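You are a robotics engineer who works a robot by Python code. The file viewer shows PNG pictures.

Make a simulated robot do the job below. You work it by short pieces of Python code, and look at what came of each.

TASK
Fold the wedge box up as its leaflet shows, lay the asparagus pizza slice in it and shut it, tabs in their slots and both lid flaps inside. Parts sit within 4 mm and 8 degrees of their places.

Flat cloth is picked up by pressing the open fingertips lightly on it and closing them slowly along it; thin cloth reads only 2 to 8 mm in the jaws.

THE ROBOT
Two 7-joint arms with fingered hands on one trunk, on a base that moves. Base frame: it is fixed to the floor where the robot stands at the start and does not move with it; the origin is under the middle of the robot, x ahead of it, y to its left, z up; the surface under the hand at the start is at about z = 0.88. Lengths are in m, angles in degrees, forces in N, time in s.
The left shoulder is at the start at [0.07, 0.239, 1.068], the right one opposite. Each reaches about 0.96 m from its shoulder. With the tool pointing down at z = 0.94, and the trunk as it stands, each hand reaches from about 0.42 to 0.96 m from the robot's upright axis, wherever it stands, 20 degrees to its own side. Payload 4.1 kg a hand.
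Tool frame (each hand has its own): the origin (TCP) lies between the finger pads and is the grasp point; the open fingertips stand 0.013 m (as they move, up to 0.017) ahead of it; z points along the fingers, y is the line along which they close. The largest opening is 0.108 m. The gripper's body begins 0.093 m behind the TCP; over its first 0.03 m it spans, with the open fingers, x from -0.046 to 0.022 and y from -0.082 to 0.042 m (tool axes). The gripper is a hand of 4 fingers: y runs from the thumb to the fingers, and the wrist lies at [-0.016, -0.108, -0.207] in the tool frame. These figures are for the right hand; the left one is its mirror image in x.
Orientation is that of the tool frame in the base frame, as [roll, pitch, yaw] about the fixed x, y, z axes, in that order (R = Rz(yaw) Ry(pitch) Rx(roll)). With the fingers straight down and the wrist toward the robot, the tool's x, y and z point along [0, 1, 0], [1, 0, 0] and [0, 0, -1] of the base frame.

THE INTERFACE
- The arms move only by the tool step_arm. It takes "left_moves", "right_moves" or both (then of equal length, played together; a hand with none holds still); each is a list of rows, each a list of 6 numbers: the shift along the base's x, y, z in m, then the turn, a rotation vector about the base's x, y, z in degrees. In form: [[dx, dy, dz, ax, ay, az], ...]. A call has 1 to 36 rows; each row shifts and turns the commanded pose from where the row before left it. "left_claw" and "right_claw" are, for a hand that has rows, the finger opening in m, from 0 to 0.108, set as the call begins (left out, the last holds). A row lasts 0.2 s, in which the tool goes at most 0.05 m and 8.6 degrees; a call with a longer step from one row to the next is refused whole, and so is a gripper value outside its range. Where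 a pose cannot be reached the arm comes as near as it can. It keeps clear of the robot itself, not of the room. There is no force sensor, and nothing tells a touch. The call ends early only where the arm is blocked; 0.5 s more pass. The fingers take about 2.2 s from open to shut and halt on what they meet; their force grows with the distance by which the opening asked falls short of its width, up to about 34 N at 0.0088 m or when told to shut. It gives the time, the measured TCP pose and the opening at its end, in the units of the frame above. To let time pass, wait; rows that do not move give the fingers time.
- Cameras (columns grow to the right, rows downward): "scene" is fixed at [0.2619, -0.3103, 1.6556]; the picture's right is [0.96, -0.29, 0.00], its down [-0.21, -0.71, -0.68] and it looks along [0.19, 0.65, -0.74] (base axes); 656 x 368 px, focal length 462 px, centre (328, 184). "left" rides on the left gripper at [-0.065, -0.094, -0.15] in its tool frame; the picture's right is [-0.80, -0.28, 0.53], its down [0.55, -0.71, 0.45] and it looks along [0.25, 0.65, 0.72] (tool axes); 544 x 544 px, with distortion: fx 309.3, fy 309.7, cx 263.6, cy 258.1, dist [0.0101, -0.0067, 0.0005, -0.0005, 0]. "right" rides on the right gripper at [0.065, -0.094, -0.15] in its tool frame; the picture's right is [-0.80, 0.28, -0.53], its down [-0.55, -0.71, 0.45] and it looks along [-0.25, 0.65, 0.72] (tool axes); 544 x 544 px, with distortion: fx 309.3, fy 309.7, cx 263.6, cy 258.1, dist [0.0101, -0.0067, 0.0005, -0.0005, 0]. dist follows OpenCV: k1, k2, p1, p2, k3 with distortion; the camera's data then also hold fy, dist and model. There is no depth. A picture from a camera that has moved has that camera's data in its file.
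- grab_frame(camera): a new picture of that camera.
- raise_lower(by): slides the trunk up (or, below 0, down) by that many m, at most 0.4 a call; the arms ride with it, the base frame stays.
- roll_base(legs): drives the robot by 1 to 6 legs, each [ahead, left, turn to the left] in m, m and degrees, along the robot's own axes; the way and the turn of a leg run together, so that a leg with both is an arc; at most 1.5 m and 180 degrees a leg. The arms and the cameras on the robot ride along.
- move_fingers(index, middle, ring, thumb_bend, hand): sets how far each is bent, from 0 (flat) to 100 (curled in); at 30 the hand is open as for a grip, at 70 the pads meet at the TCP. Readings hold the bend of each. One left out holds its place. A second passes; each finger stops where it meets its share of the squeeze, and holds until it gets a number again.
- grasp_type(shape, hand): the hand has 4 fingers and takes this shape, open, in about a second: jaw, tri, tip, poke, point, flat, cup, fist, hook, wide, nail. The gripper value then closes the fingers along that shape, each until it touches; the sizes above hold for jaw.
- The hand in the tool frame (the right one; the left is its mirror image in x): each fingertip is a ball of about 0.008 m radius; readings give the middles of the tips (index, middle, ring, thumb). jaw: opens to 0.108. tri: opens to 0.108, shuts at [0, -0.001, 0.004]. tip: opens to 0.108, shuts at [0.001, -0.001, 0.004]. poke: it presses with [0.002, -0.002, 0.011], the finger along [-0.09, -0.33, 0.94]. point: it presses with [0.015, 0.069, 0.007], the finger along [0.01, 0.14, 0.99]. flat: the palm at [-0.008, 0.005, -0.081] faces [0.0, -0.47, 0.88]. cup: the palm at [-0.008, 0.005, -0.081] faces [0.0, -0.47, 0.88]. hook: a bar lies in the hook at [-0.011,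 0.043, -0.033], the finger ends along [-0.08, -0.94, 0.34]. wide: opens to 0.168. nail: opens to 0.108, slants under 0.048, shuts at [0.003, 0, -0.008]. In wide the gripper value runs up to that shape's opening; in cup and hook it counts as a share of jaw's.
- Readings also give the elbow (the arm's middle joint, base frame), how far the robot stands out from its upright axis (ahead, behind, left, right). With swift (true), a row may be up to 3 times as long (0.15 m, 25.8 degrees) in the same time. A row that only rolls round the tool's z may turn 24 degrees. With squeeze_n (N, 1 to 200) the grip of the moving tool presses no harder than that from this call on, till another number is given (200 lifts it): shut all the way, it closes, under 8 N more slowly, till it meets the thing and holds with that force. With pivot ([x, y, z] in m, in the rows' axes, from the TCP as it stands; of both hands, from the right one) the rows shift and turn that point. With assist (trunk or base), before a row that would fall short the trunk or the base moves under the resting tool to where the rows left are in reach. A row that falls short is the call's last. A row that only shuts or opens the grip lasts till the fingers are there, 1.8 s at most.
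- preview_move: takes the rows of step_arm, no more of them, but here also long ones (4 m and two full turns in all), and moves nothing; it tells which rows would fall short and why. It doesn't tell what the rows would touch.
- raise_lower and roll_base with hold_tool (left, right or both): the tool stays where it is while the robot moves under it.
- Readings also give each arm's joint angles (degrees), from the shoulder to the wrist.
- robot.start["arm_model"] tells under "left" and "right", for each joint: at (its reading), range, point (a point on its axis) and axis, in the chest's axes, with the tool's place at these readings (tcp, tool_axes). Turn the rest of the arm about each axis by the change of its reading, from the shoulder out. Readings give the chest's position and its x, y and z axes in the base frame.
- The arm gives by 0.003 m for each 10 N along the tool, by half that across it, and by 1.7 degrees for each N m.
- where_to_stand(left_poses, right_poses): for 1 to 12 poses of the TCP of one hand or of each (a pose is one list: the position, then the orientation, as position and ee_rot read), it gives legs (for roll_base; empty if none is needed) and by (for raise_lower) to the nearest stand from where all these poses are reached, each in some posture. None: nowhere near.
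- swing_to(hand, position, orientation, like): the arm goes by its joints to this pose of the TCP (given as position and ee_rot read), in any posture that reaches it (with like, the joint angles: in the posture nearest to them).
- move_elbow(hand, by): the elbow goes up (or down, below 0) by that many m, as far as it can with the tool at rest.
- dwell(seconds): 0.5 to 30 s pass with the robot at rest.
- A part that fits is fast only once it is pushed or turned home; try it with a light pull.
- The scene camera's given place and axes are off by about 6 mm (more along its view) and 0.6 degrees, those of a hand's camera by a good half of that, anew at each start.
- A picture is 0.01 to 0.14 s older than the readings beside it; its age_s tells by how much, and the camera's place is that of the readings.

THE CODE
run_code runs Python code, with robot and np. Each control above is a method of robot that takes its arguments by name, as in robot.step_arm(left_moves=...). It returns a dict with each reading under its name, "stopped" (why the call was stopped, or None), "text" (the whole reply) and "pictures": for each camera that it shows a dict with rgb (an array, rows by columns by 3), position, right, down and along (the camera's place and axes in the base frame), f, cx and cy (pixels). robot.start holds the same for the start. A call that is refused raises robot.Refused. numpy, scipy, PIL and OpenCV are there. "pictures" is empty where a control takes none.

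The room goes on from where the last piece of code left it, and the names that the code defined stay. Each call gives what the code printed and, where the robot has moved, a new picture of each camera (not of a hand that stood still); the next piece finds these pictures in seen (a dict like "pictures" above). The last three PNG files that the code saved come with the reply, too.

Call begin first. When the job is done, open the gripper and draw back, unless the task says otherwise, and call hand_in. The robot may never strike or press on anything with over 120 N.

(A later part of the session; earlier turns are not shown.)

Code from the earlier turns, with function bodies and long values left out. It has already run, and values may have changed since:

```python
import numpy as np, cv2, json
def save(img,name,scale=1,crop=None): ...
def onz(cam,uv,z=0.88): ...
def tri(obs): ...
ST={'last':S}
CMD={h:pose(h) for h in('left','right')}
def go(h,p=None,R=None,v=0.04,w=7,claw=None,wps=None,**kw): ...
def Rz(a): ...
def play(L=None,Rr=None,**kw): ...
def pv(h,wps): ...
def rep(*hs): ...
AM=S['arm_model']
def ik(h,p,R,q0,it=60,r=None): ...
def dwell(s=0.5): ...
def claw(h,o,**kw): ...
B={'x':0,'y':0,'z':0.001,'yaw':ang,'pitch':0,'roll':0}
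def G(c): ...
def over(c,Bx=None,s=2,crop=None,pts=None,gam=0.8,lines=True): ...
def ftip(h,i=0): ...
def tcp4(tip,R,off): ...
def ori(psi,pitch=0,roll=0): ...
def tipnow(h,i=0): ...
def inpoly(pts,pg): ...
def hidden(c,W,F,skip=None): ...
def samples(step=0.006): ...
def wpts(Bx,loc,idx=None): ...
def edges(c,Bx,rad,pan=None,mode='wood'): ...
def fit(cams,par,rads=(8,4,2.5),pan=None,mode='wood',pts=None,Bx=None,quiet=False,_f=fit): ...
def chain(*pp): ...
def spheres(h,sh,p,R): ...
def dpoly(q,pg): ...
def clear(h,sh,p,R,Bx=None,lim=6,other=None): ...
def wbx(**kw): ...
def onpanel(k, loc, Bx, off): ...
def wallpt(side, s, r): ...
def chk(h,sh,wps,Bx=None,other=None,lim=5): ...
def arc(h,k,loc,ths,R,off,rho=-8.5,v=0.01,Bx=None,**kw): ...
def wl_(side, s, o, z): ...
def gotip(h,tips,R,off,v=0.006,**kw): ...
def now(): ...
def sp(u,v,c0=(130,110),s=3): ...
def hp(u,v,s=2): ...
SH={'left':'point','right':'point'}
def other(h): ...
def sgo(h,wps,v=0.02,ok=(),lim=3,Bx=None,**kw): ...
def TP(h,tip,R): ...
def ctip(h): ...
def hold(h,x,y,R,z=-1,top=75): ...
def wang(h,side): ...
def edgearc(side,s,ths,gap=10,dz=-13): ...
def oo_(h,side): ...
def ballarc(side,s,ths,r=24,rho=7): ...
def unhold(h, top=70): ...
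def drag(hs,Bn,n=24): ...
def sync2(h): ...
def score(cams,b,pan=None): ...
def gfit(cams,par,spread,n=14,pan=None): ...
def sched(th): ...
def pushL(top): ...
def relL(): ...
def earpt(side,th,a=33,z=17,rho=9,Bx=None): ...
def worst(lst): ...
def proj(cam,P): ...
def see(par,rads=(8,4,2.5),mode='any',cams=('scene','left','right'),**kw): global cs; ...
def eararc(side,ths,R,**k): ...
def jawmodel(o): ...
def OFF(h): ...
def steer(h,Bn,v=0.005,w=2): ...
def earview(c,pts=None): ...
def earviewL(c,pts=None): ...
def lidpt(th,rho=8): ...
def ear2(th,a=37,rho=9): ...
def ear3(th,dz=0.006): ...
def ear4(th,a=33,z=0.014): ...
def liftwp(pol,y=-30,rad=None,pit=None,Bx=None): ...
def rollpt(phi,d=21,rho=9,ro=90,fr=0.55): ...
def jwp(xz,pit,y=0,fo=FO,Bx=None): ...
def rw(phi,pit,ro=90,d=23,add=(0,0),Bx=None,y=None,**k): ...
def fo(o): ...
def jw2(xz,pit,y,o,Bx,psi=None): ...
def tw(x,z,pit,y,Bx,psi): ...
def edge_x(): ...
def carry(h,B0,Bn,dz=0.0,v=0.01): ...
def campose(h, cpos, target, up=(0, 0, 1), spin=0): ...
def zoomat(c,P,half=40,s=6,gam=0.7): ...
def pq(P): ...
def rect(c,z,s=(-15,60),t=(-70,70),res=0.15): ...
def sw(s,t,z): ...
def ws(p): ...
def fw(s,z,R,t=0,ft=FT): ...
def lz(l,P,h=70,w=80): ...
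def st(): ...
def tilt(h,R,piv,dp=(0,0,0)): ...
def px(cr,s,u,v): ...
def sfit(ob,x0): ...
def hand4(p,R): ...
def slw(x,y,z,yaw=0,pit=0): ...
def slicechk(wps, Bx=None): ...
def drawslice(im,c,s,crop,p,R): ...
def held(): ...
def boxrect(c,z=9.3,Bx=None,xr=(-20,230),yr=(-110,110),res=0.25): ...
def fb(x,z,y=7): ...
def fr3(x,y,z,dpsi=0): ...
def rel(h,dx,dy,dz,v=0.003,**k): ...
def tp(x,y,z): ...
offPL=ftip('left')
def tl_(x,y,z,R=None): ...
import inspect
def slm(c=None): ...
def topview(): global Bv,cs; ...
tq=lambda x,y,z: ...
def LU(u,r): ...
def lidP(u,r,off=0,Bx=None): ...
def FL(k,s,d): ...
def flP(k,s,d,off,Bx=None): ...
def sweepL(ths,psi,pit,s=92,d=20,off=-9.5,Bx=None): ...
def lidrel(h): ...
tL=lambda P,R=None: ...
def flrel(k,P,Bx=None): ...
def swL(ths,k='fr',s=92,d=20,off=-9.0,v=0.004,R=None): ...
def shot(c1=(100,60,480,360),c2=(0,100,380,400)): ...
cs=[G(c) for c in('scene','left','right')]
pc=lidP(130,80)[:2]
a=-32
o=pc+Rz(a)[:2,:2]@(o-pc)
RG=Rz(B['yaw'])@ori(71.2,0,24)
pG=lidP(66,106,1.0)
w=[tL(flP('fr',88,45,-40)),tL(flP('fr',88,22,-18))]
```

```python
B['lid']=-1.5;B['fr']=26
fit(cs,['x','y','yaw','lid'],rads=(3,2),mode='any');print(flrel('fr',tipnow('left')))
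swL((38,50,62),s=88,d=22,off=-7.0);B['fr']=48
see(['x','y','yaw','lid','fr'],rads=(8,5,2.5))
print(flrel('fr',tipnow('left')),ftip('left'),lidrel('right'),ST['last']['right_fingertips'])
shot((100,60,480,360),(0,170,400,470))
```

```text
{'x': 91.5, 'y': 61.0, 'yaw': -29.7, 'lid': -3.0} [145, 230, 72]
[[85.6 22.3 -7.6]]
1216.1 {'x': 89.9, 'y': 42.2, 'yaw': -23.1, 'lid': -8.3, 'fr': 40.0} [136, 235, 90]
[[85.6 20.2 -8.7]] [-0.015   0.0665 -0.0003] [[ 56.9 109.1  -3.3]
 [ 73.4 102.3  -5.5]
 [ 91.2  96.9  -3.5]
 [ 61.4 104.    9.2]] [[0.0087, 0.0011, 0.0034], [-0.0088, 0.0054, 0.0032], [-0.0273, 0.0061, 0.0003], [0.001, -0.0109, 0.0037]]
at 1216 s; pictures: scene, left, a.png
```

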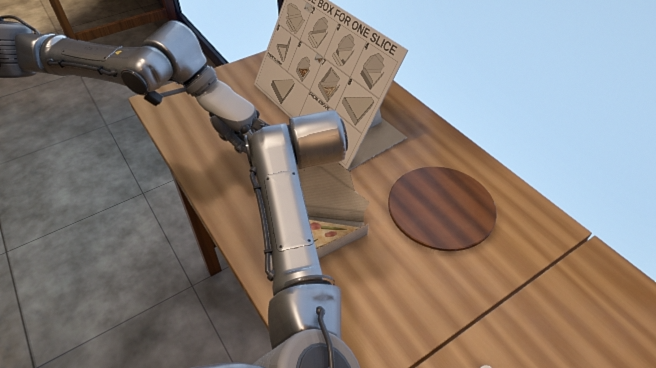

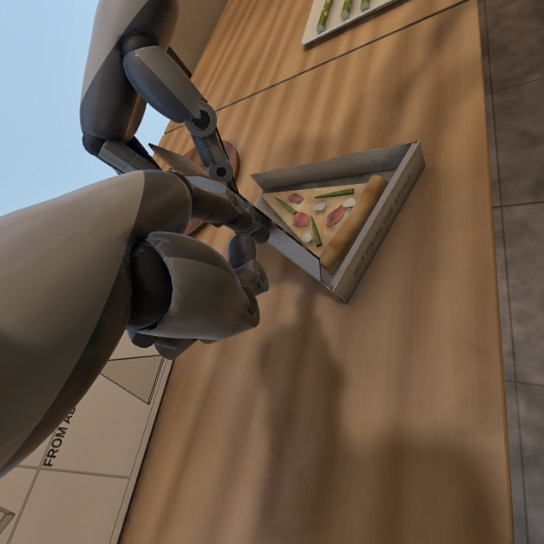

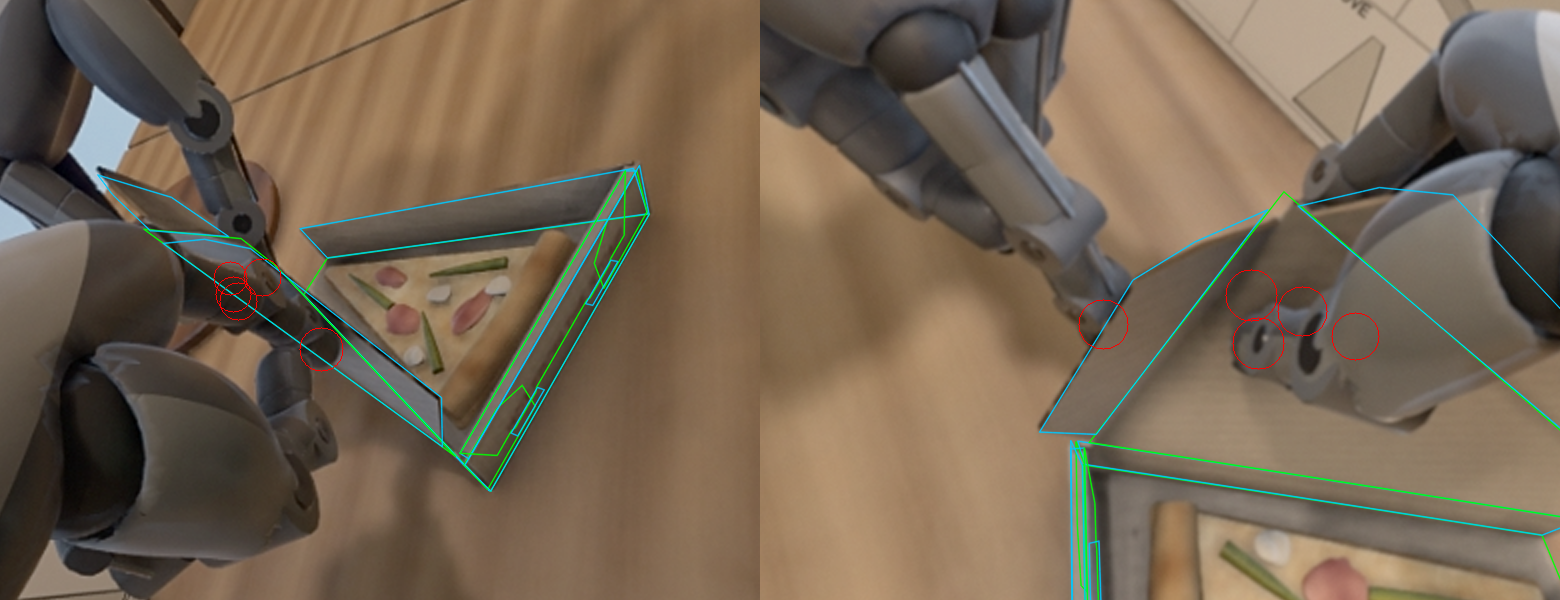

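```python
for par in(['x','y','yaw','lid','fr','wl'],['x','y','yaw','lid','fr','roll','pitch','z'],['x','y','yaw','lid','fr','fs']):
    b=dict(B);fit(cs,par,rads=(5,3,2),mode='any',Bx=b)
save(over(cs[0],s=5,crop=(260,140,400,280),lines=False),'b.png')
save(np.hstack([over(cs[1],s=4,crop=(220,120,440,320),lines=False),over(cs[2],s=4,crop=(110,330,330,530),lines=False)]),'a.png')
```

```text
{'x': 89.5, 'y': 40.9, 'yaw': -22.7, 'lid': -2.9, 'fr': 37.9, 'wl': 86.7} [143, 218, 94]
{'x': 89.2, 'y': 43.0, 'yaw': -23.3, 'lid': -7.6, 'fr': 38.8, 'roll': -0.5, 'pitch': 0.6, 'z': 2.3} [137, 225, 103]
{'x': 90.1, 'y': 42.2, 'yaw': -23.1, 'lid': -8.1, 'fr': 39.2, 'fs': 6.3} [139, 229, 92]
at 1216 s; pictures: b.png, a.png
```

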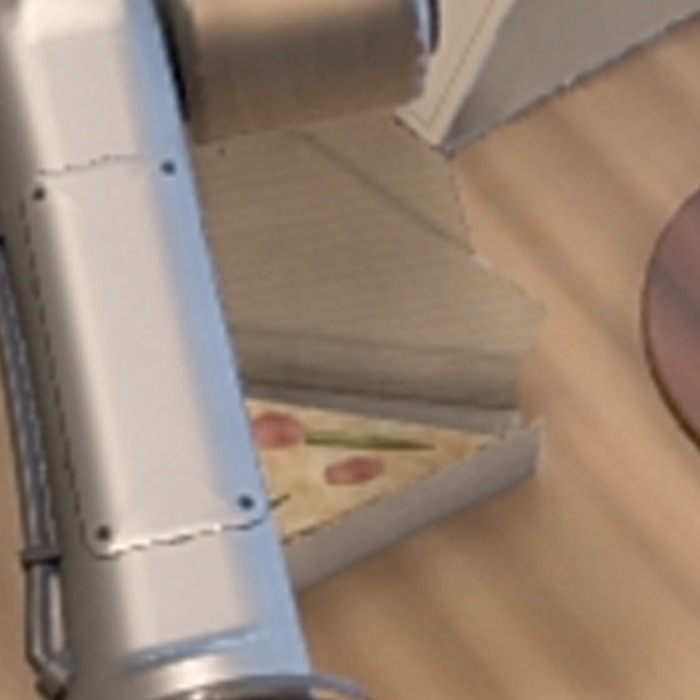

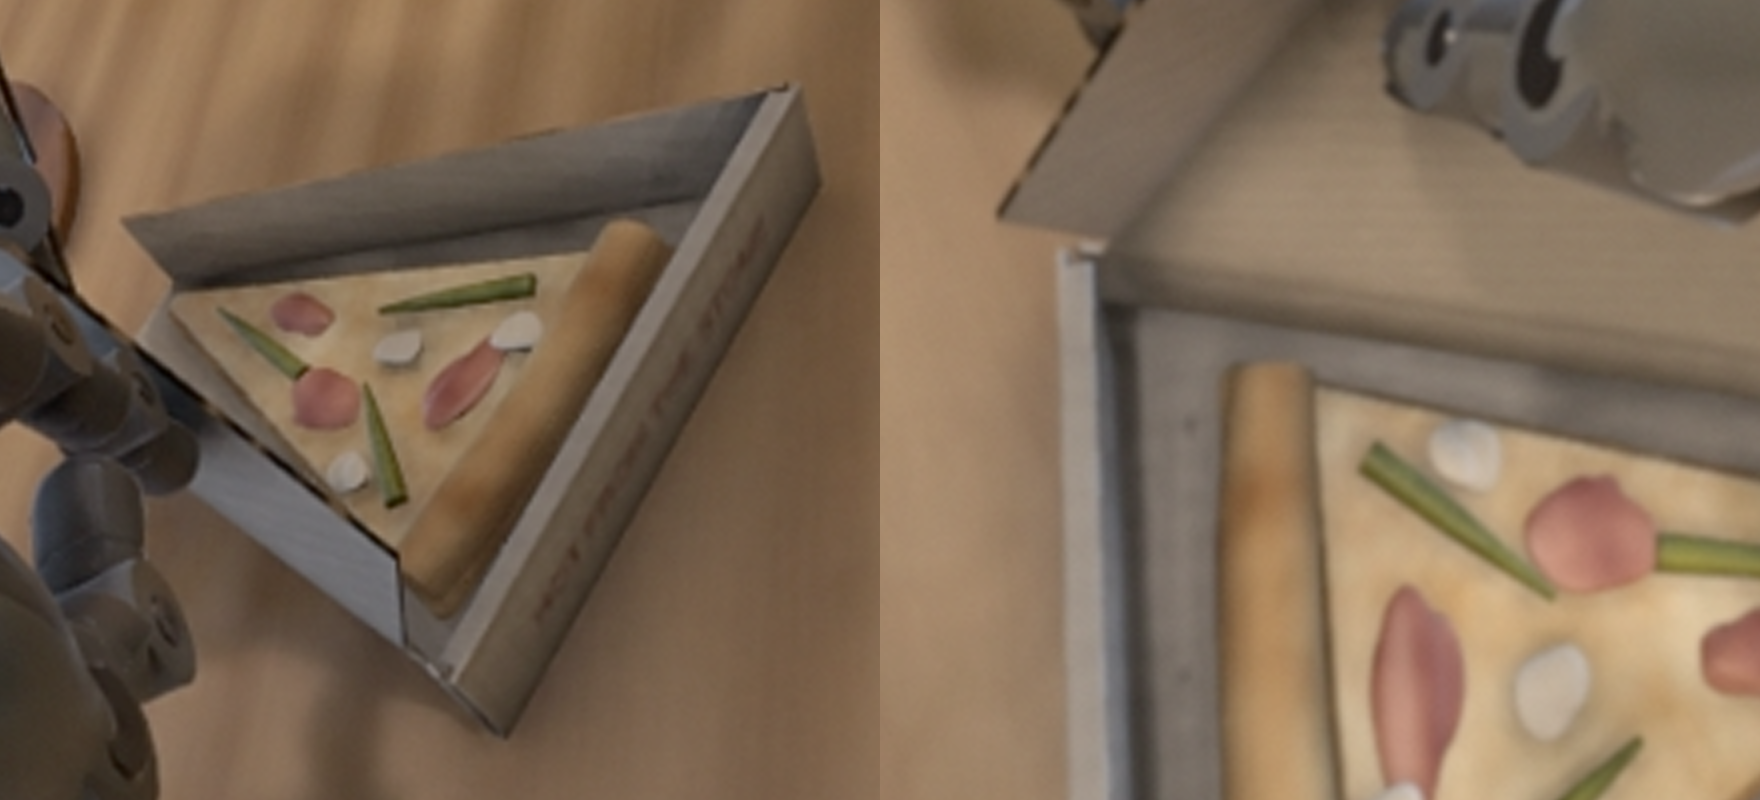

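```python
B.update(wl=87.5,lid=-3.5);fit(cs,['x','y','yaw','lid','fr'],rads=(3,2),mode='any')
n_=Rz(B['yaw'])@np.array([-0.322,-0.947,0])
rows=[[*(n_*0.009/4),0,0,0]]*4
play(rows,rows);B['lid']+=4
see(['x','y','yaw','lid','fr','wl'],rads=(6,4,2.5));print(flrel('fr',tipnow('left')),lidrel('right')[3])
t=B['fr']
w=[]
for th,s in((t+2,96),(t+8,106),(t+20,108),(t+32,108)):
    b=dict(B);b['fr']=th;w.append(tL(flP('fr',s,22,-7.5,b)))
go('left',wps=w,v=0.004);B['fr']=t+22
see(['x','y','yaw','lid','fr'],rads=(8,5,2.5))
print(flrel('fr',tipnow('left')),ftip('left'),lidrel('right'),ST['last']['right_fingertips'])
shot((100,60,480,360),(0,170,400,470))
```

```text
{'x': 89.6, 'y': 41.1, 'yaw': -22.7, 'lid': -3.8, 'fr': 37.7} [140, 221, 90]
1217.5 {'x': 85.7, 'y': 33.4, 'yaw': -21.6, 'lid': -2.2, 'fr': 40.1, 'wl': 86.8} [141, 204, 94]
[[85.5 18.9 -8.6]] [ 60.4 104.3   7.4]
1220.0 {'x': 85.2, 'y': 37.1, 'yaw': -23.5, 'lid': -1.4, 'fr': 71.8} [155, 175, 132]
[[106.4  21.2  -7.4]] [-0.0152  0.0692  0.0001] [[ 57.9 107.5  -6.8]
 [ 74.2 101.4  -8.2]
 [ 91.9  97.   -6. ]
 [ 62.2 104.2   4.9]] [[0.0082, 0.0015, 0.0042], [-0.0088, 0.0054, 0.0032], [-0.0268, 0.0061, -0.0005], [0.0014, -0.0094, 0.0036]]
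at 1220 s; pictures: scene, right, left, a.png
```

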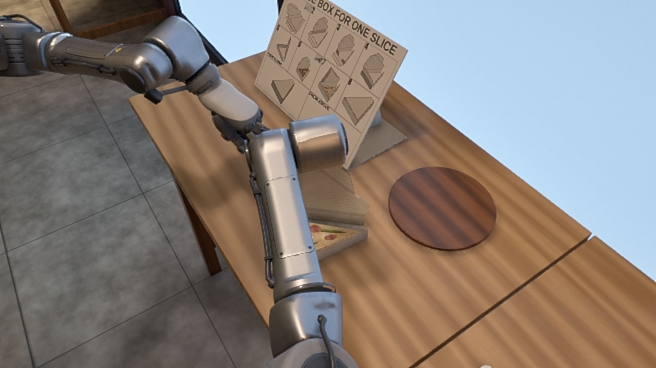

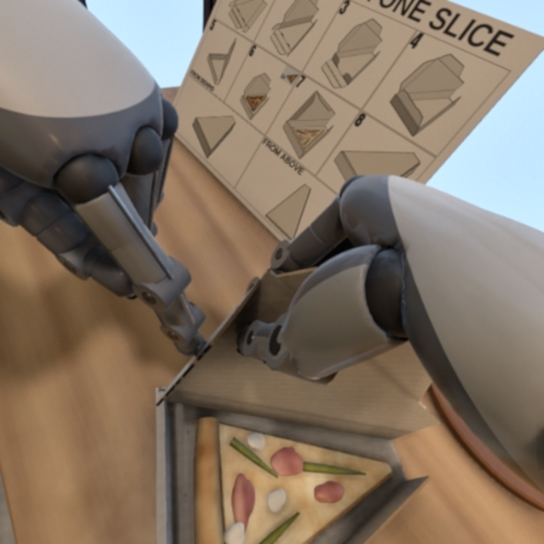

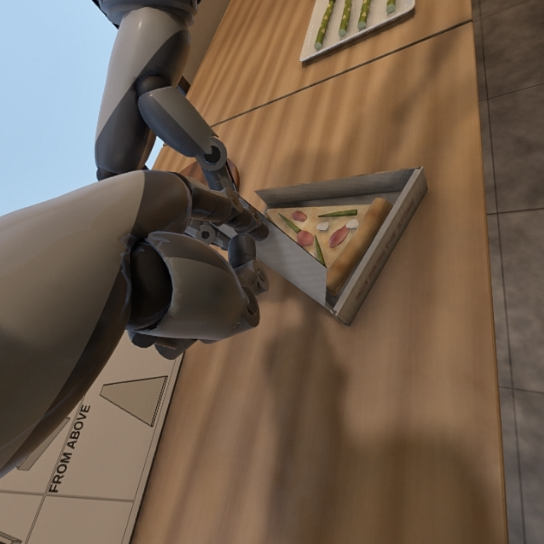

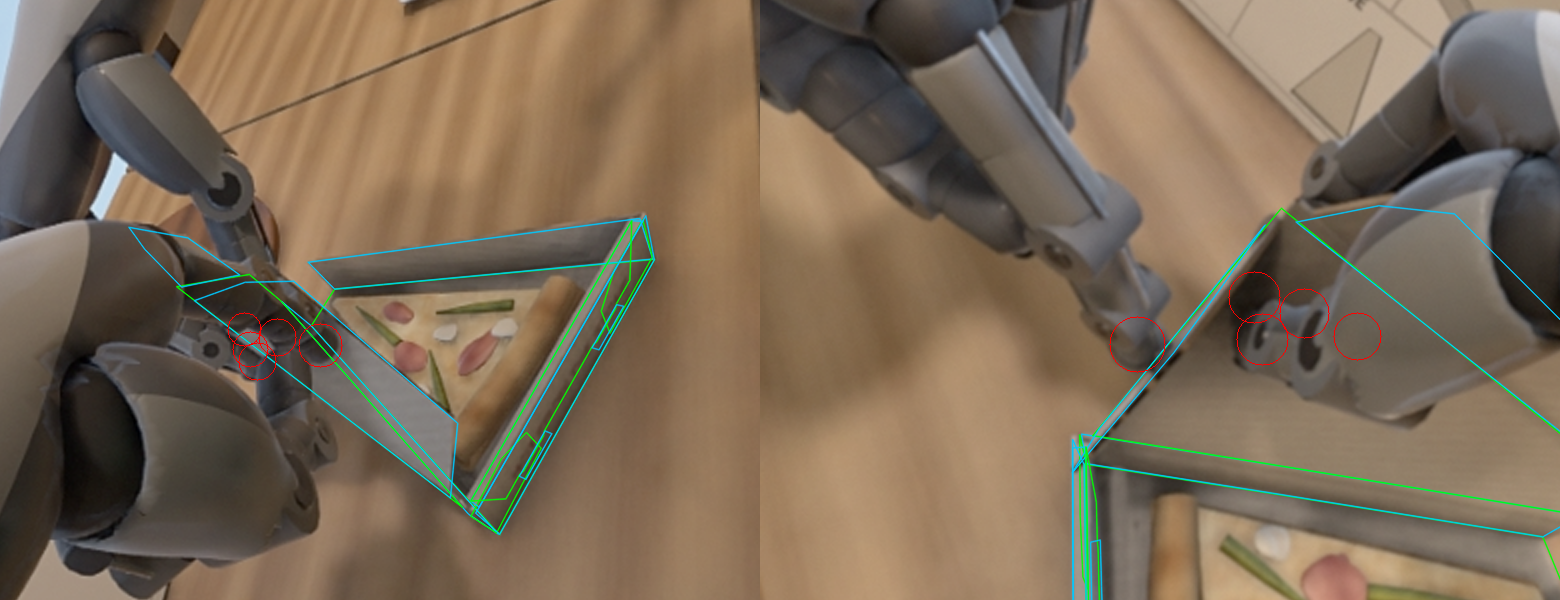

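```python
swL((82,94),s=108,d=22,off=-7.5,v=0.003);B['fr']=93
see(['x','y','yaw','lid','fr'],rads=(6,4,2.5))
print(flrel('fr',tipnow('left')),ftip('left'),lidrel('right'),ST['last']['right_fingertips'])
shot((100,60,480,360),(0,170,400,470))
```

```text
1221.4 {'x': 85.0, 'y': 38.2, 'yaw': -24.1, 'lid': -0.7, 'fr': 91.3} [147, 167, 130]
[[106.3  19.   -7.8]] [-0.0153  0.0661 -0.0004] [[ 57.7 107.2  -7.9]
 [ 74.  101.1  -9.5]
 [ 91.8  96.8  -7.4]
 [ 62.2 104.1   3.7]] [[0.0082, 0.0015, 0.0042], [-0.0088, 0.0054, 0.0032], [-0.0268, 0.0061, -0.0005], [0.0014, -0.0094, 0.0036]]
at 1221 s; pictures: scene, left, a.png
```

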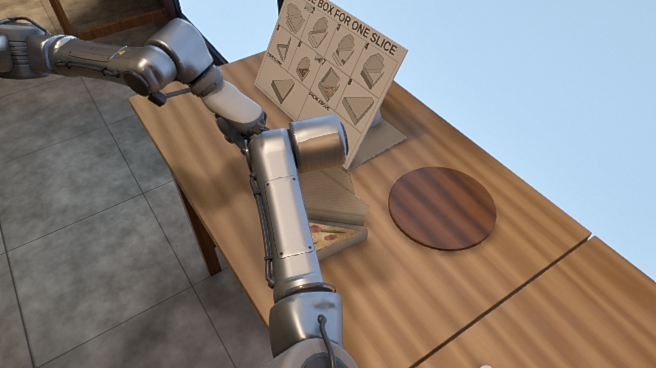

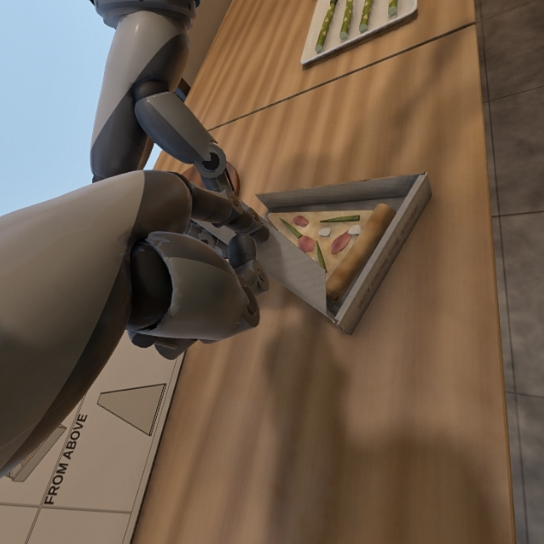

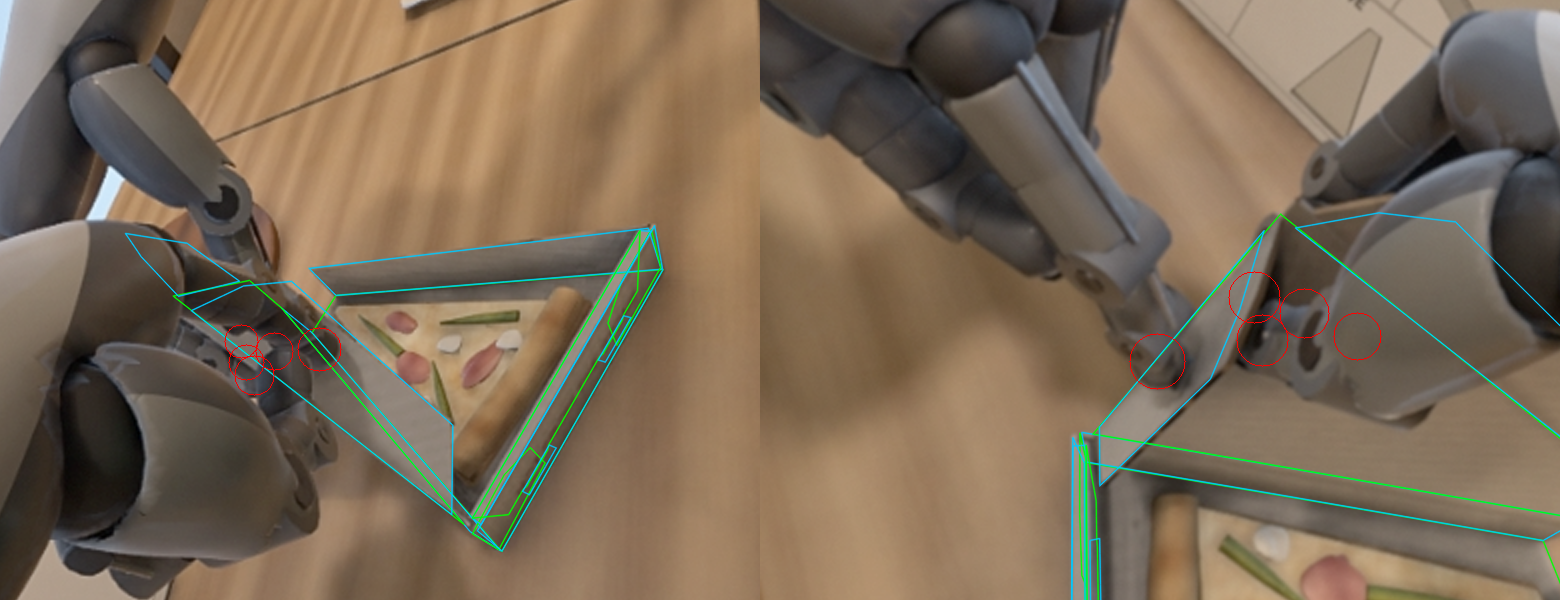

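```python
swL((98,),s=108,d=22,off=-7.5,v=0.002)
see(['fr'],rads=(4,2.5))
swL((85,70,55),s=108,d=22,off=-9,v=0.005)
go('left',CMD['left'][0]+Rz(B['yaw'])@[-0.03,0.0,0],v=0.01);B['fr']=66
see(['x','y','yaw','lid','fr'],rads=(8,5,2.5))
shot((100,60,480,360),(0,170,400,470))
```

```text
1222.1 {'fr': 96.2} [145, 156, 129]
1224.9 {'x': 84.1, 'y': 52.0, 'yaw': -28.2, 'lid': 1.5, 'fr': 74.3} [108, 185, 75]
at 1225 s; pictures: scene, left, a.png
```

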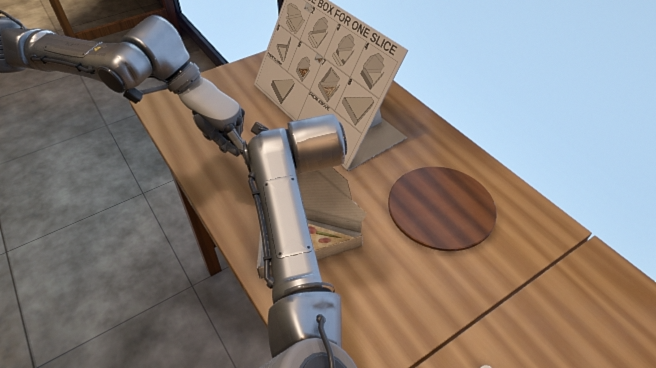

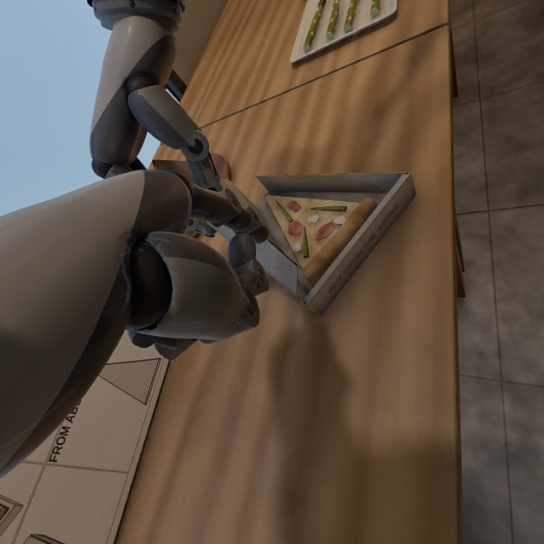

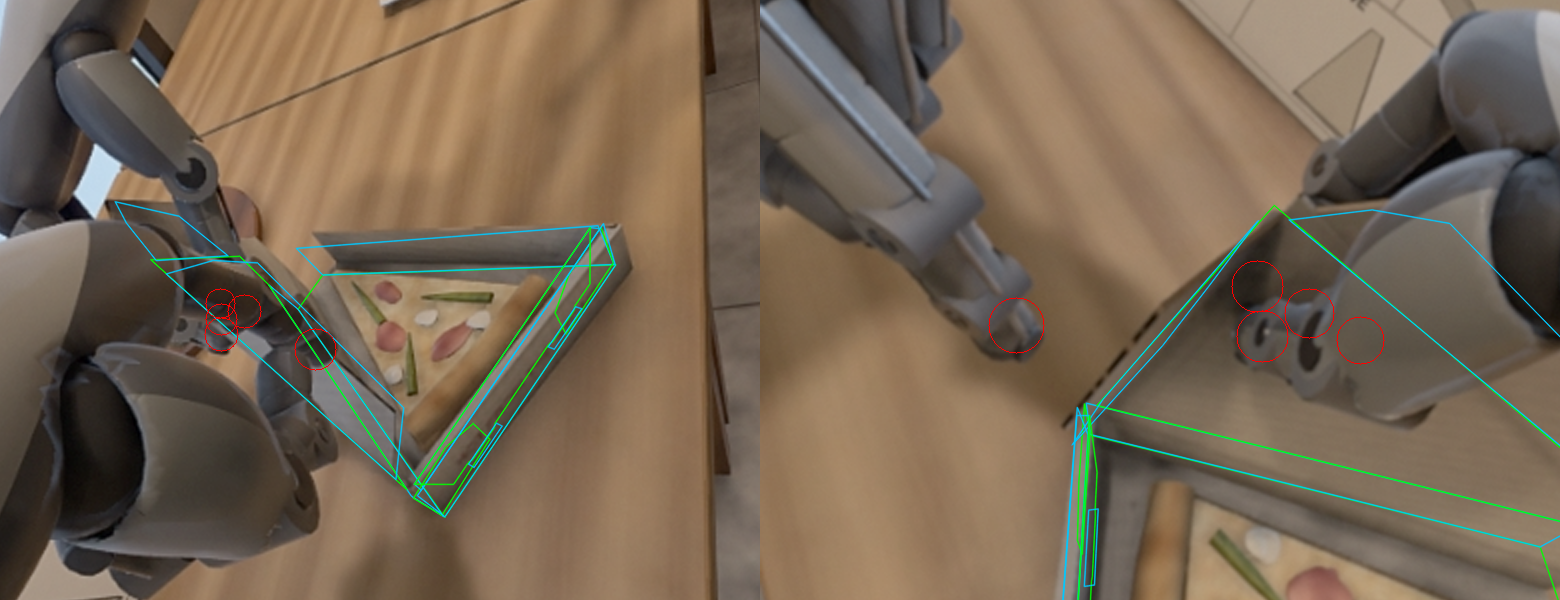

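```python
claw('right',0.03);SH['right']='jaw30';dwell(0.5)
cs=[G(c) for c in('scene','left','right')]
B.update(fr=63,yaw=-31,x=0.086,y=0.056,lid=0)
gfit(cs,['x','y','yaw','lid','fr'],{'x':0.008,'y':0.008,'yaw':3,'lid':3},n=8)
b=dict(B);fit(cs,['x','y','yaw','lid','fr','wl','wr','fs'],rads=(3,2),mode='any',Bx=b)
print(lidrel('right'))
shot((100,60,480,360),(0,170,400,470))
def cl(h,sh,p,R,b,keys):
    o={}
    for s in clear(h,sh,p,R,b,30):
        k,v=s.split();o[k]=float(v)
    return [o.get(k,30) for k in keys]
for u,r in((70,104),(76,102),(72,110),(66,112),(80,95)):
  for ro in(-15,-25,-35,-45):
    for pit in(0,-10):
        R=Rz(B['yaw'])@ori(71.2,pit,ro);p=lidP(u,r);b=dict(B);b['fs']=102
        print(u,r,ro,pit,cl('right','jaw0',p,R,b,('th-fs','th-fr','palm-lid','palm-fr')),end=' | ')
  print()
```

```text
{'x': 80.4, 'y': 55.0, 'yaw': -32.2, 'lid': 1.7, 'fr': 73.2} [126, 248, 94]
{'x': 81.2, 'y': 56.5, 'yaw': -32.1, 'lid': -0.9, 'fr': 74.8, 'wl': 89.4, 'wr': 88.8, 'fs': 7.8} [128, 254, 95]
[[ 58.6 107.1 -27.5]
 [ 74.5  99.9 -28.5]
 [ 92.5  95.4 -28.4]
 [ 65.3 102.5  17.5]]
70 104 -15 0 [-3.0, 1.0, 29.0, 30] | 70 104 -15 -10 [1.0, 4.0, 27.0, 30] | 70 104 -25 0 [3.0, -5.0, 29.0, 30] | 70 104 -25 -10 [7.0, -2.0, 27.0, 30] | 70 104 -35 0 [10.0, -10.0, 30, 30] | 70 104 -35 -10 [13.0, -8.0, 30, 30] | 70 104 -45 0 [15.0, -12.0, 30, 30] | 70 104 -45 -10 [18.0, -10.0, 30, 30] | 
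76 102 -15 0 [-8.0, 5.0, 25.0, 30] | 76 102 -15 -10 [-4.0, 9.0, 23.0, 29.0] | 76 102 -25 0 [-1.0, -1.0, 26.0, 30] | 76 102 -25 -10 [2.0, 2.0, 23.0, 29.0] | 76 102 -35 0 [5.0, -7.0, 27.0, 30] | 76 102 -35 -10 [9.0, -4.0, 25.0, 29.0] | 76 102 -45 0 [12.0, -11.0, 30, 30] | 76 102 -45 -10 [15.0, -8.0, 29.0, 30] | 
72 110 -15 0 [-6.0, 3.0, 30, 30] | 72 110 -15 -10 [-3.0, 5.0, 30, 30] | 72 110 -25 0 [-1.0, -3.0, 30, 30] | 72 110 -25 -10 [2.0, -0.0, 30, 30] | 72 110 -35 0 [5.0, -8.0, 30, 30] | 72 110 -35 -10 [8.0, -6.0, 30, 30] | 72 110 -45 0 [10.0, -12.0, 30, 30] | 72 110 -45 -10 [13.0, -10.0, 30, 30] | 
66 112 -15 0 [-1.0, -2.0, 30, 30] | 66 112 -15 -10 [2.0, 0.0, 30, 30] | 66 112 -25 0 [4.0, -7.0, 30, 30] | 66 112 -25 -10 [7.0, -4.0, 30, 30] | 66 112 -35 0 [9.0, -11.0, 30, 30] | 66 112 -35 -10 [12.0, -9.0, 30, 30] | 66 112 -45 0 [14.0, -11.0, 30, 30] | 66 112 -45 -10 [16.0, -11.0, 30, 30] | 
80 95 -15 0 [-9.0, 6.0, 18.0, 24.0] | 80 95 -15 -10 [-5.0, 10.0, 15.0, 21.0] | 80 95 -25 0 [-2.0, -1.0, 18.0, 23.0] | 80 95 -25 -10 [2.0, 2.0, 15.0, 21.0] | 80 95 -35 0 [6.0, -8.0, 20.0, 24.0] | 80 95 -35 -10 [9.0, -5.0, 17.0, 21.0] | 80 95 -45 0 [13.0, -13.0, 24.0, 27.0] | 80 95 -45 -10 [16.0, -8.0, 21.0, 24.0] |
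at 1227 s; pictures: scene, right, a.png
```

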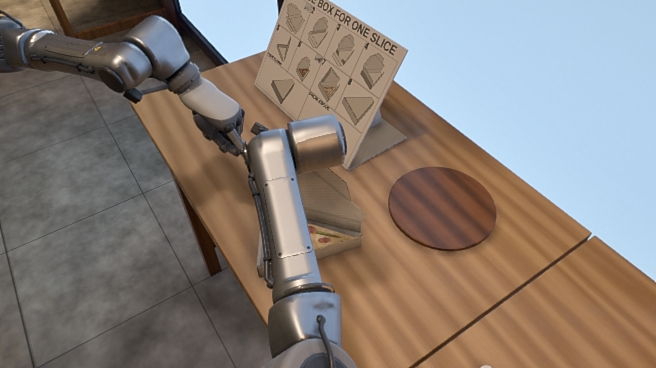

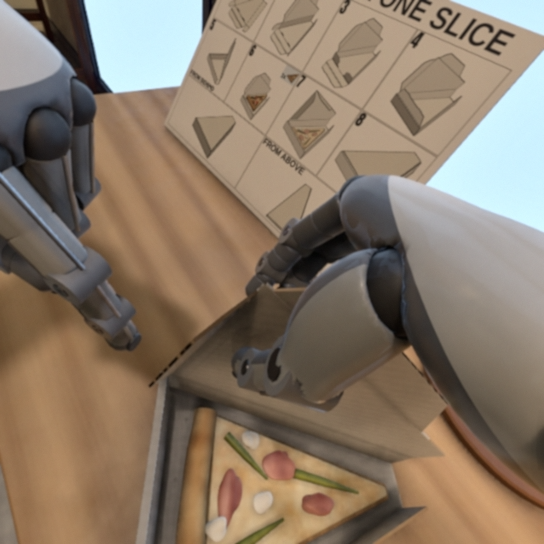

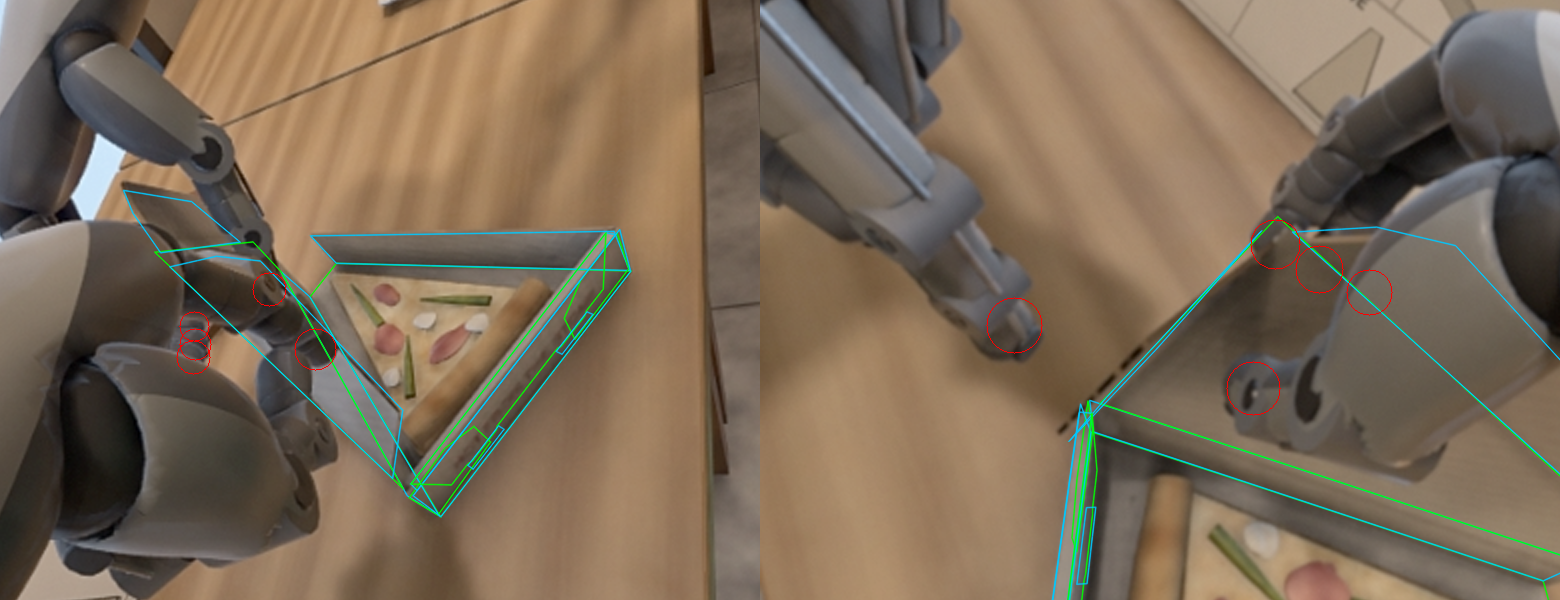

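```python
B.update(fr=63,wl=89,wr=90,fs=3,lid=0);fit(cs,['x','y','yaw','lid'],rads=(3,2),mode='any')
shot((100,60,480,360),(0,170,400,470))
RG=Rz(B['yaw'])@ori(71.2,-5,-25);pG=lidP(70,101)
print(pv('right',[(pG,RG)]),clear('right','jaw30',pG,RG,B,10))
for psi,pit,ro in((-109,0,0),(-95,0,0),(-85,0,0),(-95,10,-15),(-85,10,-15),(-75,10,-20)):
    R=Rz(B['yaw'])@ori(psi,pit,ro);w=[];print(psi,pit,ro,np.round(Rz(B['yaw']).T@R[:,2],2))
    for th in(0,50,100):
        b=dict(B);b['fs']=th;p=flP('fs',45,22,-9,b)-R@offPL;w.append((p,R))
        print('   ',th,clear('left','point',p,R,b,12,('right','jaw0',pG,RG)))
    print('   wrist',np.round((w[0][0]+R@[0.016,-0.108,-0.207])*1000),pv('left',[(CMD['left'][0]+[0,0.08,0.08],None)]+w)[:200])
```

```text
{'x': 81.1, 'y': 56.3, 'yaw': -32.3, 'lid': -0.1} [135, 255, 83]
every row is in reach ['th-fr 0']
-109 0 0 [-0. -0. -1.]
    0 ['idx-fs -5', 'idx-other.idx 12']
    50 ['idx-fs -0', 'idx-other.idx 21', 'th-other.idx 25']
    100 ['idx-fs 1', 'idx-other.idx 17', 'idx-other.th 26', 'idx-other.palm 21', 'th-other.idx 11', 'palm-other.palm 22']
   wrist [362. 135. 384.] left hand would fall short: row 7 (row 7: the arm is stretched; short by 0.012 m and 4.0 degrees; another posture of the arm reaches the last pose; with assist the robot looks for a place from which t
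-95 0 0 [-0. -0. -1.]
    0 ['idx-fs -4', 'idx-other.idx 12', 'idx-other.palm 27', 'th-other.idx 25']
    50 ['idx-fs -0', 'idx-other.idx 21', 'idx-other.palm 25', 'th-other.idx 17']
    100 ['idx-fs 1', 'idx-other.idx 17', 'idx-other.th 26', 'idx-other.palm 15', 'curl-other.idx 21', 'th-other.idx 1', 'th-other.palm 26', 'palm-other.idx 25', 'palm-other.palm 13']
   wrist [337. 170. 384.] every row is in reach
-85 0 0 [ 0. -0. -1.]
    0 ['idx-fs -3', 'idx-other.idx 12', 'idx-other.palm 24', 'th-other.idx 20']
    50 ['idx-fs -0', 'idx-other.idx 21', 'idx-other.palm 22', 'th-other.idx 11', 'th-other.palm 24', 'palm-other.palm 24']
    100 ['idx-fs 1', 'idx-other.idx 17', 'idx-other.th 26', 'idx-other.palm 10', 'curl-other.idx 13', 'curl-other.palm 23', 'th-other.idx -7', 'th-other.palm 17', 'palm-other.idx 19', 'palm-other.palm 6']
   wrist [314. 191. 384.] every row is in reach
-95 10 -15 [-0.24  0.19 -0.95]
    0 ['idx-fs -4', 'idx-other.idx 12']
    50 ['idx-fs -0', 'idx-other.idx 20', 'th-other.idx 26']
    100 ['idx-fs 1', 'idx-other.idx 17', 'idx-other.th 26', 'th-other.idx 10']
   wrist [357. 110. 396.] left hand would fall short: row 6 (row 6: the arm is stretched; short by 0.007 m and 2.0 degrees; another posture of the arm reaches the last pose; with assist the robot looks for a place from which t
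-85 10 -15 [-0.27  0.14 -0.95]
    0 ['idx-fs -3', 'idx-other.idx 12']
    50 ['idx-fs -0', 'idx-other.idx 21', 'th-other.idx 20']
    100 ['idx-fs 1', 'idx-other.idx 17', 'idx-other.th 26', 'curl-other.idx 21', 'th-other.idx 2', 'th-other.palm 20']
   wrist [344. 135. 396.] every row is in reach
-75 10 -20 [-0.37  0.07 -0.93]
    0 ['idx-fs -2', 'idx-other.idx 12', 'th-other.idx 26']
    50 ['idx-fs -0', 'idx-other.idx 21', 'th-other.idx 14', 'th-other.palm 23']
    100 ['idx-fs 1', 'idx-other.idx 17', 'idx-other.th 26', 'curl-other.idx 14', 'th-other.idx -4', 'th-other.palm 15']
   wrist [344. 154. 388.] every row is in reach
at 1227 s; pictures: scene, a.png
```

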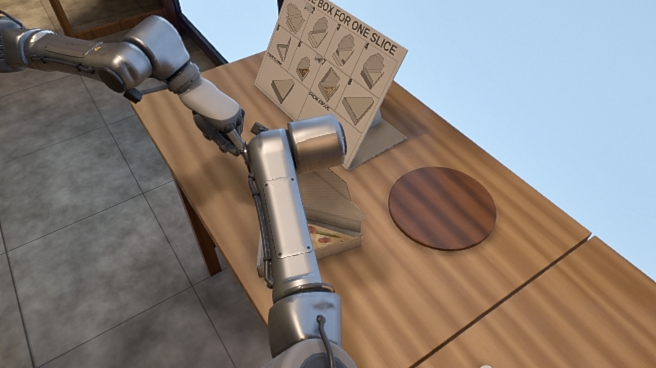

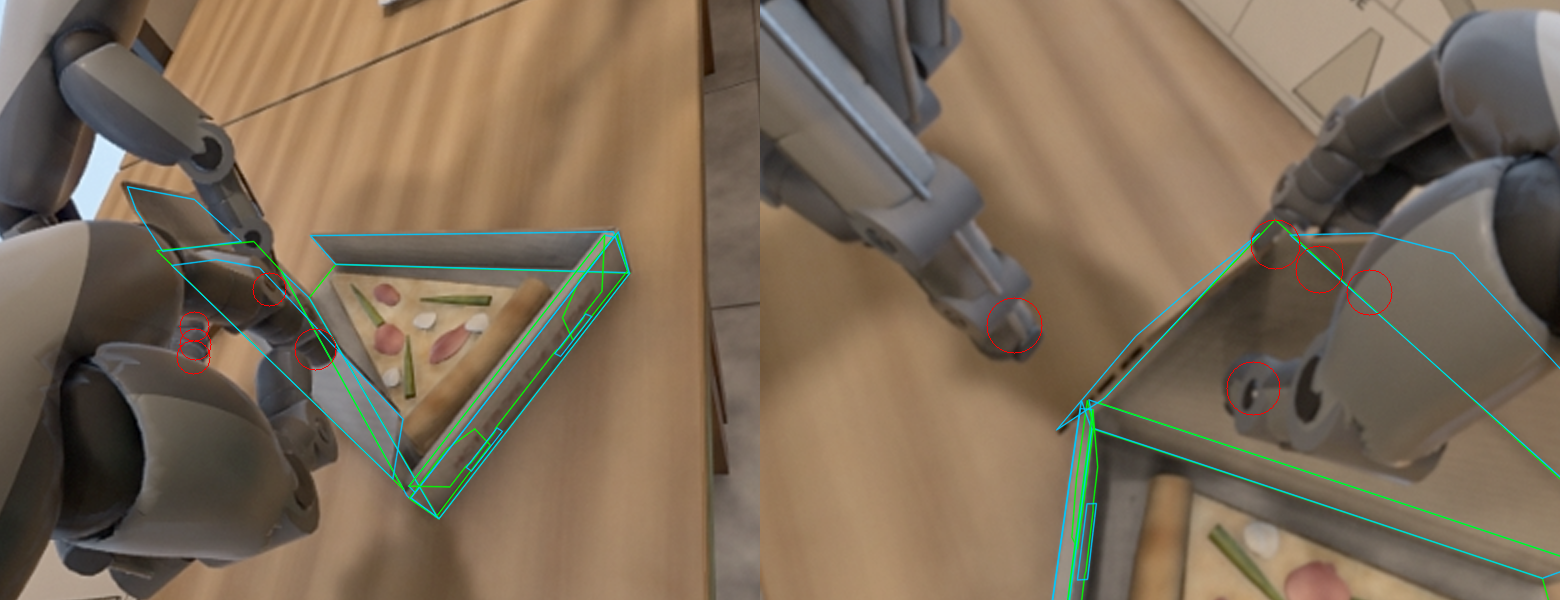

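```python
B['fr']=66
q0=ST['last']['left_joint angles']
def reach(h,p,R,q0):
    q,e=ik(h,np.array(p),R,q0);rg=np.array(AM[h]['range']);return np.round(q),round(e*1000,1)
for s in(48,58):
  for psi,pit,ro in((-100,0,0),(-100,15,0),(-105,15,0),(-95,20,-10),(-100,25,-5),(-90,25,-15)):
    R=Rz(B['yaw'])@ori(psi,pit,ro);w=[];m=99;m2=99
    for th in(0,35,70,102):
        b=dict(B);b['fs']=th;p=flP('fs',s,22,-9,b)-R@offPL;w.append((p,R))
        for c in clear('left','point',p,R,b,30,('right','jaw0',pG,RG)):
            k,v=c.split()
            if 'other' in k: m=min(m,float(v))
            elif k!='idx-fs': m2=min(m2,float(v))
    print(s,psi,pit,ro,'hands',m,'box',m2,np.round((w[0][0]+R@[0.016,-0.108,-0.207])*1000),reach('left',*w[0],q0),pv('left',[(CMD['left'][0]+[0,0.08,0.08],None)]+w)[:60])
```

```text
48 -100 0 0 hands 5.0 box 15.0 [349. 156. 382.] (array([  78.,   19.,  -55.,   31.,  105., -100., -105.]), np.float64(0.0)) every row is in reach
48 -100 15 0 hands 10.0 box 15.0 [309. 113. 420.] (array([ 79.,  29., -68.,  60., 105., -88., -88.]), np.float64(0.0)) every row is in reach
48 -105 15 0 hands 13.0 box 14.0 [314. 104. 420.] (array([ 80.,  27., -69.,  57., 105., -89., -93.]), np.float64(0.0)) every row is in reach
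48 -95 20 -10 hands 12.0 box 15.0 [319.  85. 421.] (array([ 83.,  24., -74.,  53., 106., -92., -79.]), np.float64(0.0)) every row is in reach
48 -100 25 -5 hands 13.0 box 14.0 [293.  69. 433.] (array([ 83.,  28., -76.,  64., 102., -87., -79.]), np.float64(0.0)) every row is in reach
48 -90 25 -15 hands 13.0 box 15.0 [320.  69. 423.] (array([ 85.,  22., -77.,  50., 105., -93., -71.]), np.float64(0.0)) every row is in reach
58 -100 0 0 hands 10.0 box 15.0 [354. 150. 376.] (array([  75.,   16.,  -41.,   33.,   91., -103., -103.]), np.float64(3.0)) every row is in reach
58 -100 15 0 hands 15.0 box 15.0 [313. 106. 414.] (array([ 79.,  27., -68.,  57., 104., -88., -89.]), np.float64(0.0)) every row is in reach
58 -105 15 0 hands 18.0 box 15.0 [319.  97. 414.] (array([ 80.,  25., -69.,  54., 105., -90., -95.]), np.float64(0.0)) every row is in reach
58 -95 20 -10 hands 17.0 box 15.0 [324.  78. 415.] (array([ 83.,  22., -73.,  48., 104., -92., -81.]), np.float64(0.0)) every row is in reach
58 -100 25 -5 hands 18.0 box 15.0 [298.  62. 427.] (array([ 83.,  26., -76.,  61., 101., -87., -80.]), np.float64(0.0)) every row is in reach
58 -90 25 -15 hands 18.0 box 15.0 [325.  63. 417.] (array([ 84.,  20., -76.,  46., 104., -94., -73.]), np.float64(0.0)) every row is in reach
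at 1227 s; pictures: scene
```

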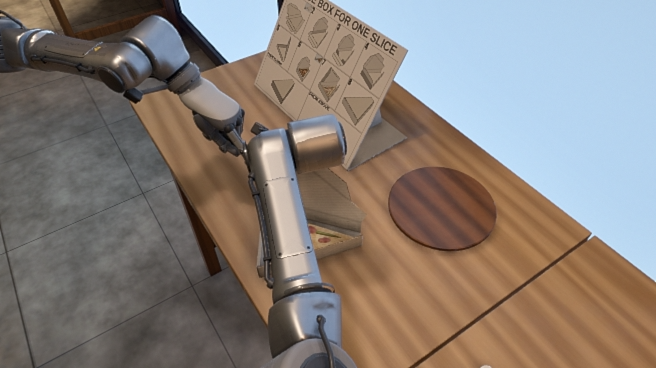

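```python
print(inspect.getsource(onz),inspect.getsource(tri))
LB0=onz(cs[0],(348,167),0.003);LB1=onz(cs[0],(255,85),0.003);print(LB0,LB1)
try: LT0=tri([cs[0],cs[2]],[(408,50),(543,66)])
except Exception as e: print(e);LT0=tri([(cs[0],(408,50)),(cs[2],(543,66))])
print(LT0)
```

```text
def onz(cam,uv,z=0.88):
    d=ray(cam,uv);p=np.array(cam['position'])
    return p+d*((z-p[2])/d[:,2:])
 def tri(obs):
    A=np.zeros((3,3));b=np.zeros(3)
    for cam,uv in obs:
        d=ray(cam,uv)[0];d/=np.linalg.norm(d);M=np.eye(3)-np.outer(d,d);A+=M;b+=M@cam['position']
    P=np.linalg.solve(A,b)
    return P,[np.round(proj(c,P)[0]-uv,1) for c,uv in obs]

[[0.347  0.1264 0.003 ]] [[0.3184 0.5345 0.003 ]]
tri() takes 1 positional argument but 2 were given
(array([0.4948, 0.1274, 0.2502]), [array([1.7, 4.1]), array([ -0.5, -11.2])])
at 1227 s; pictures: none, as the robot has not moved
```

```python
RS=Rz(B['yaw'])@ori(-103,10,0)
pS=flP('fs',54,22,-60)+[0,0,0.01]
w=[(CMD['left'][0]+[0.0,0.09,0.03],None),tL(lidP(60,150,-110),Rz(B['yaw'])@ori(-70,10,0)),tL(pS,RS)]
print(pv('left',w),chk('left','point',w,None,other('left'),10))
sgo('left',w,v=0.03)
RG=Rz(B['yaw'])@ori(71.2,-5,-22);pG=lidP(70,100,1.5)
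w=[(lidP(68,103,2),Rz(B['yaw'])@ori(71.2,-3,0)),(pG,RG)]
print(chk('right','jaw30',w,None,other('right'),10))
sgo('right',w,v=0.01,w=4,ok=('th-fr',))
see(['x','y','yaw','lid'],rads=(5,3,2));print(lidrel('right'))
shot((100,60,480,360),(0,170,400,470));rep()
```

```text
left hand would fall short: row 6 (row 6: the arm is stretched; short by 0.027 m and 8.0 degrees; no clear posture reaches the last pose from here; it does with the base 0.1 m ahead and 0.0 to the left; it does with the tool turned by [26.0, -14.0, 0.0] degrees about the base axes; with assist the robot looks for a place from which the rows are in reach) {'idx-other.idx': -1.0, 'idx-other.palm': 4.0}
Traceback (most recent call last):
  File "code229", line 5, in <module>
    sgo('left',w,v=0.03)
    ~~~^^^^^^^^^^^^^^^^^
  File "code55", line 14, in sgo
    if bad: raise RuntimeError('path not clear: %s'%bad)
            ^^^^^^^^^^^^^^^^^^^^^^^^^^^^^^^^^^^^^^^^^^^^
RuntimeError: path not clear: {'idx-other.idx': -1.0, 'idx-other.palm': 4.0}
at 1227 s; pictures: scene
```

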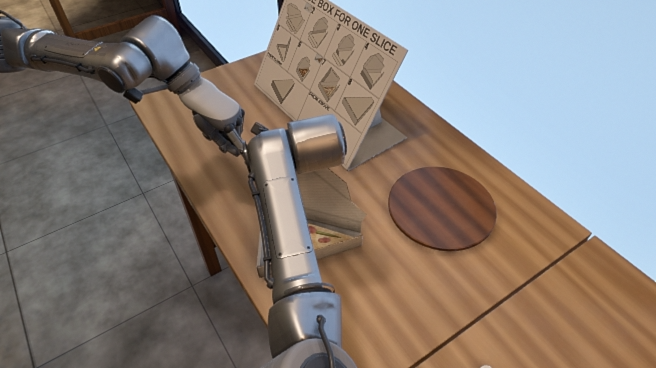

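```python
w=[(CMD['left'][0]+[0.0,0.09,0.03],None),tL(lidP(40,160,-125),Rz(B['yaw'])@ori(-65,10,0))]
print(pv('left',w),chk('left','point',w,None,other('left'),10))
sgo('left',w,v=0.03)
RG=Rz(B['yaw'])@ori(71.2,-5,-22);pG=lidP(70,100,1.5)
w=[(lidP(68,103,2),Rz(B['yaw'])@ori(71.2,-3,0)),(pG,RG)]
print(chk('right','jaw30',w,None,other('right'),10))
sgo('right',w,v=0.01,w=4,ok=('th-fr',))
see(['x','y','yaw','lid'],rads=(5,3,2));print(lidrel('right'))
shot((100,60,480,360),(0,170,400,470));rep()
```

```text
every row is in reach {}
{'th-lid': 9.0, 'th-fs': 8.0, 'th-fr': 2.0}
1232.8 {'x': 82.1, 'y': 55.9, 'yaw': -32.3, 'lid': 1.3} [99, 216, 92]
[[ 62.   96.5 -24.6]
 [ 78.3 102.8 -25.4]
 [ 94.  112.6 -25. ]
 [ 70.2  96.3  20.3]]
left [275.6 244.6 199.3] [-169.9    0.1   -7.6] open 0.1038 err [ 0.6  1.7 -3.6] [ 0.1  0.1 -0.3] q [64.4, 42.6, -45.8, 65.8, 94.6, -88.5, -66.6]
right [172.8  78.1 136.2] [174.8  22.  127.1] open 0.031 err [1.3 2.7 1.2] [-0.2  0.1  0.2] q [58.1, 17.4, -76.0, 99.1, 13.2, -79.4, 49.5]
at 1233 s; pictures: scene, right, left, a.png
```

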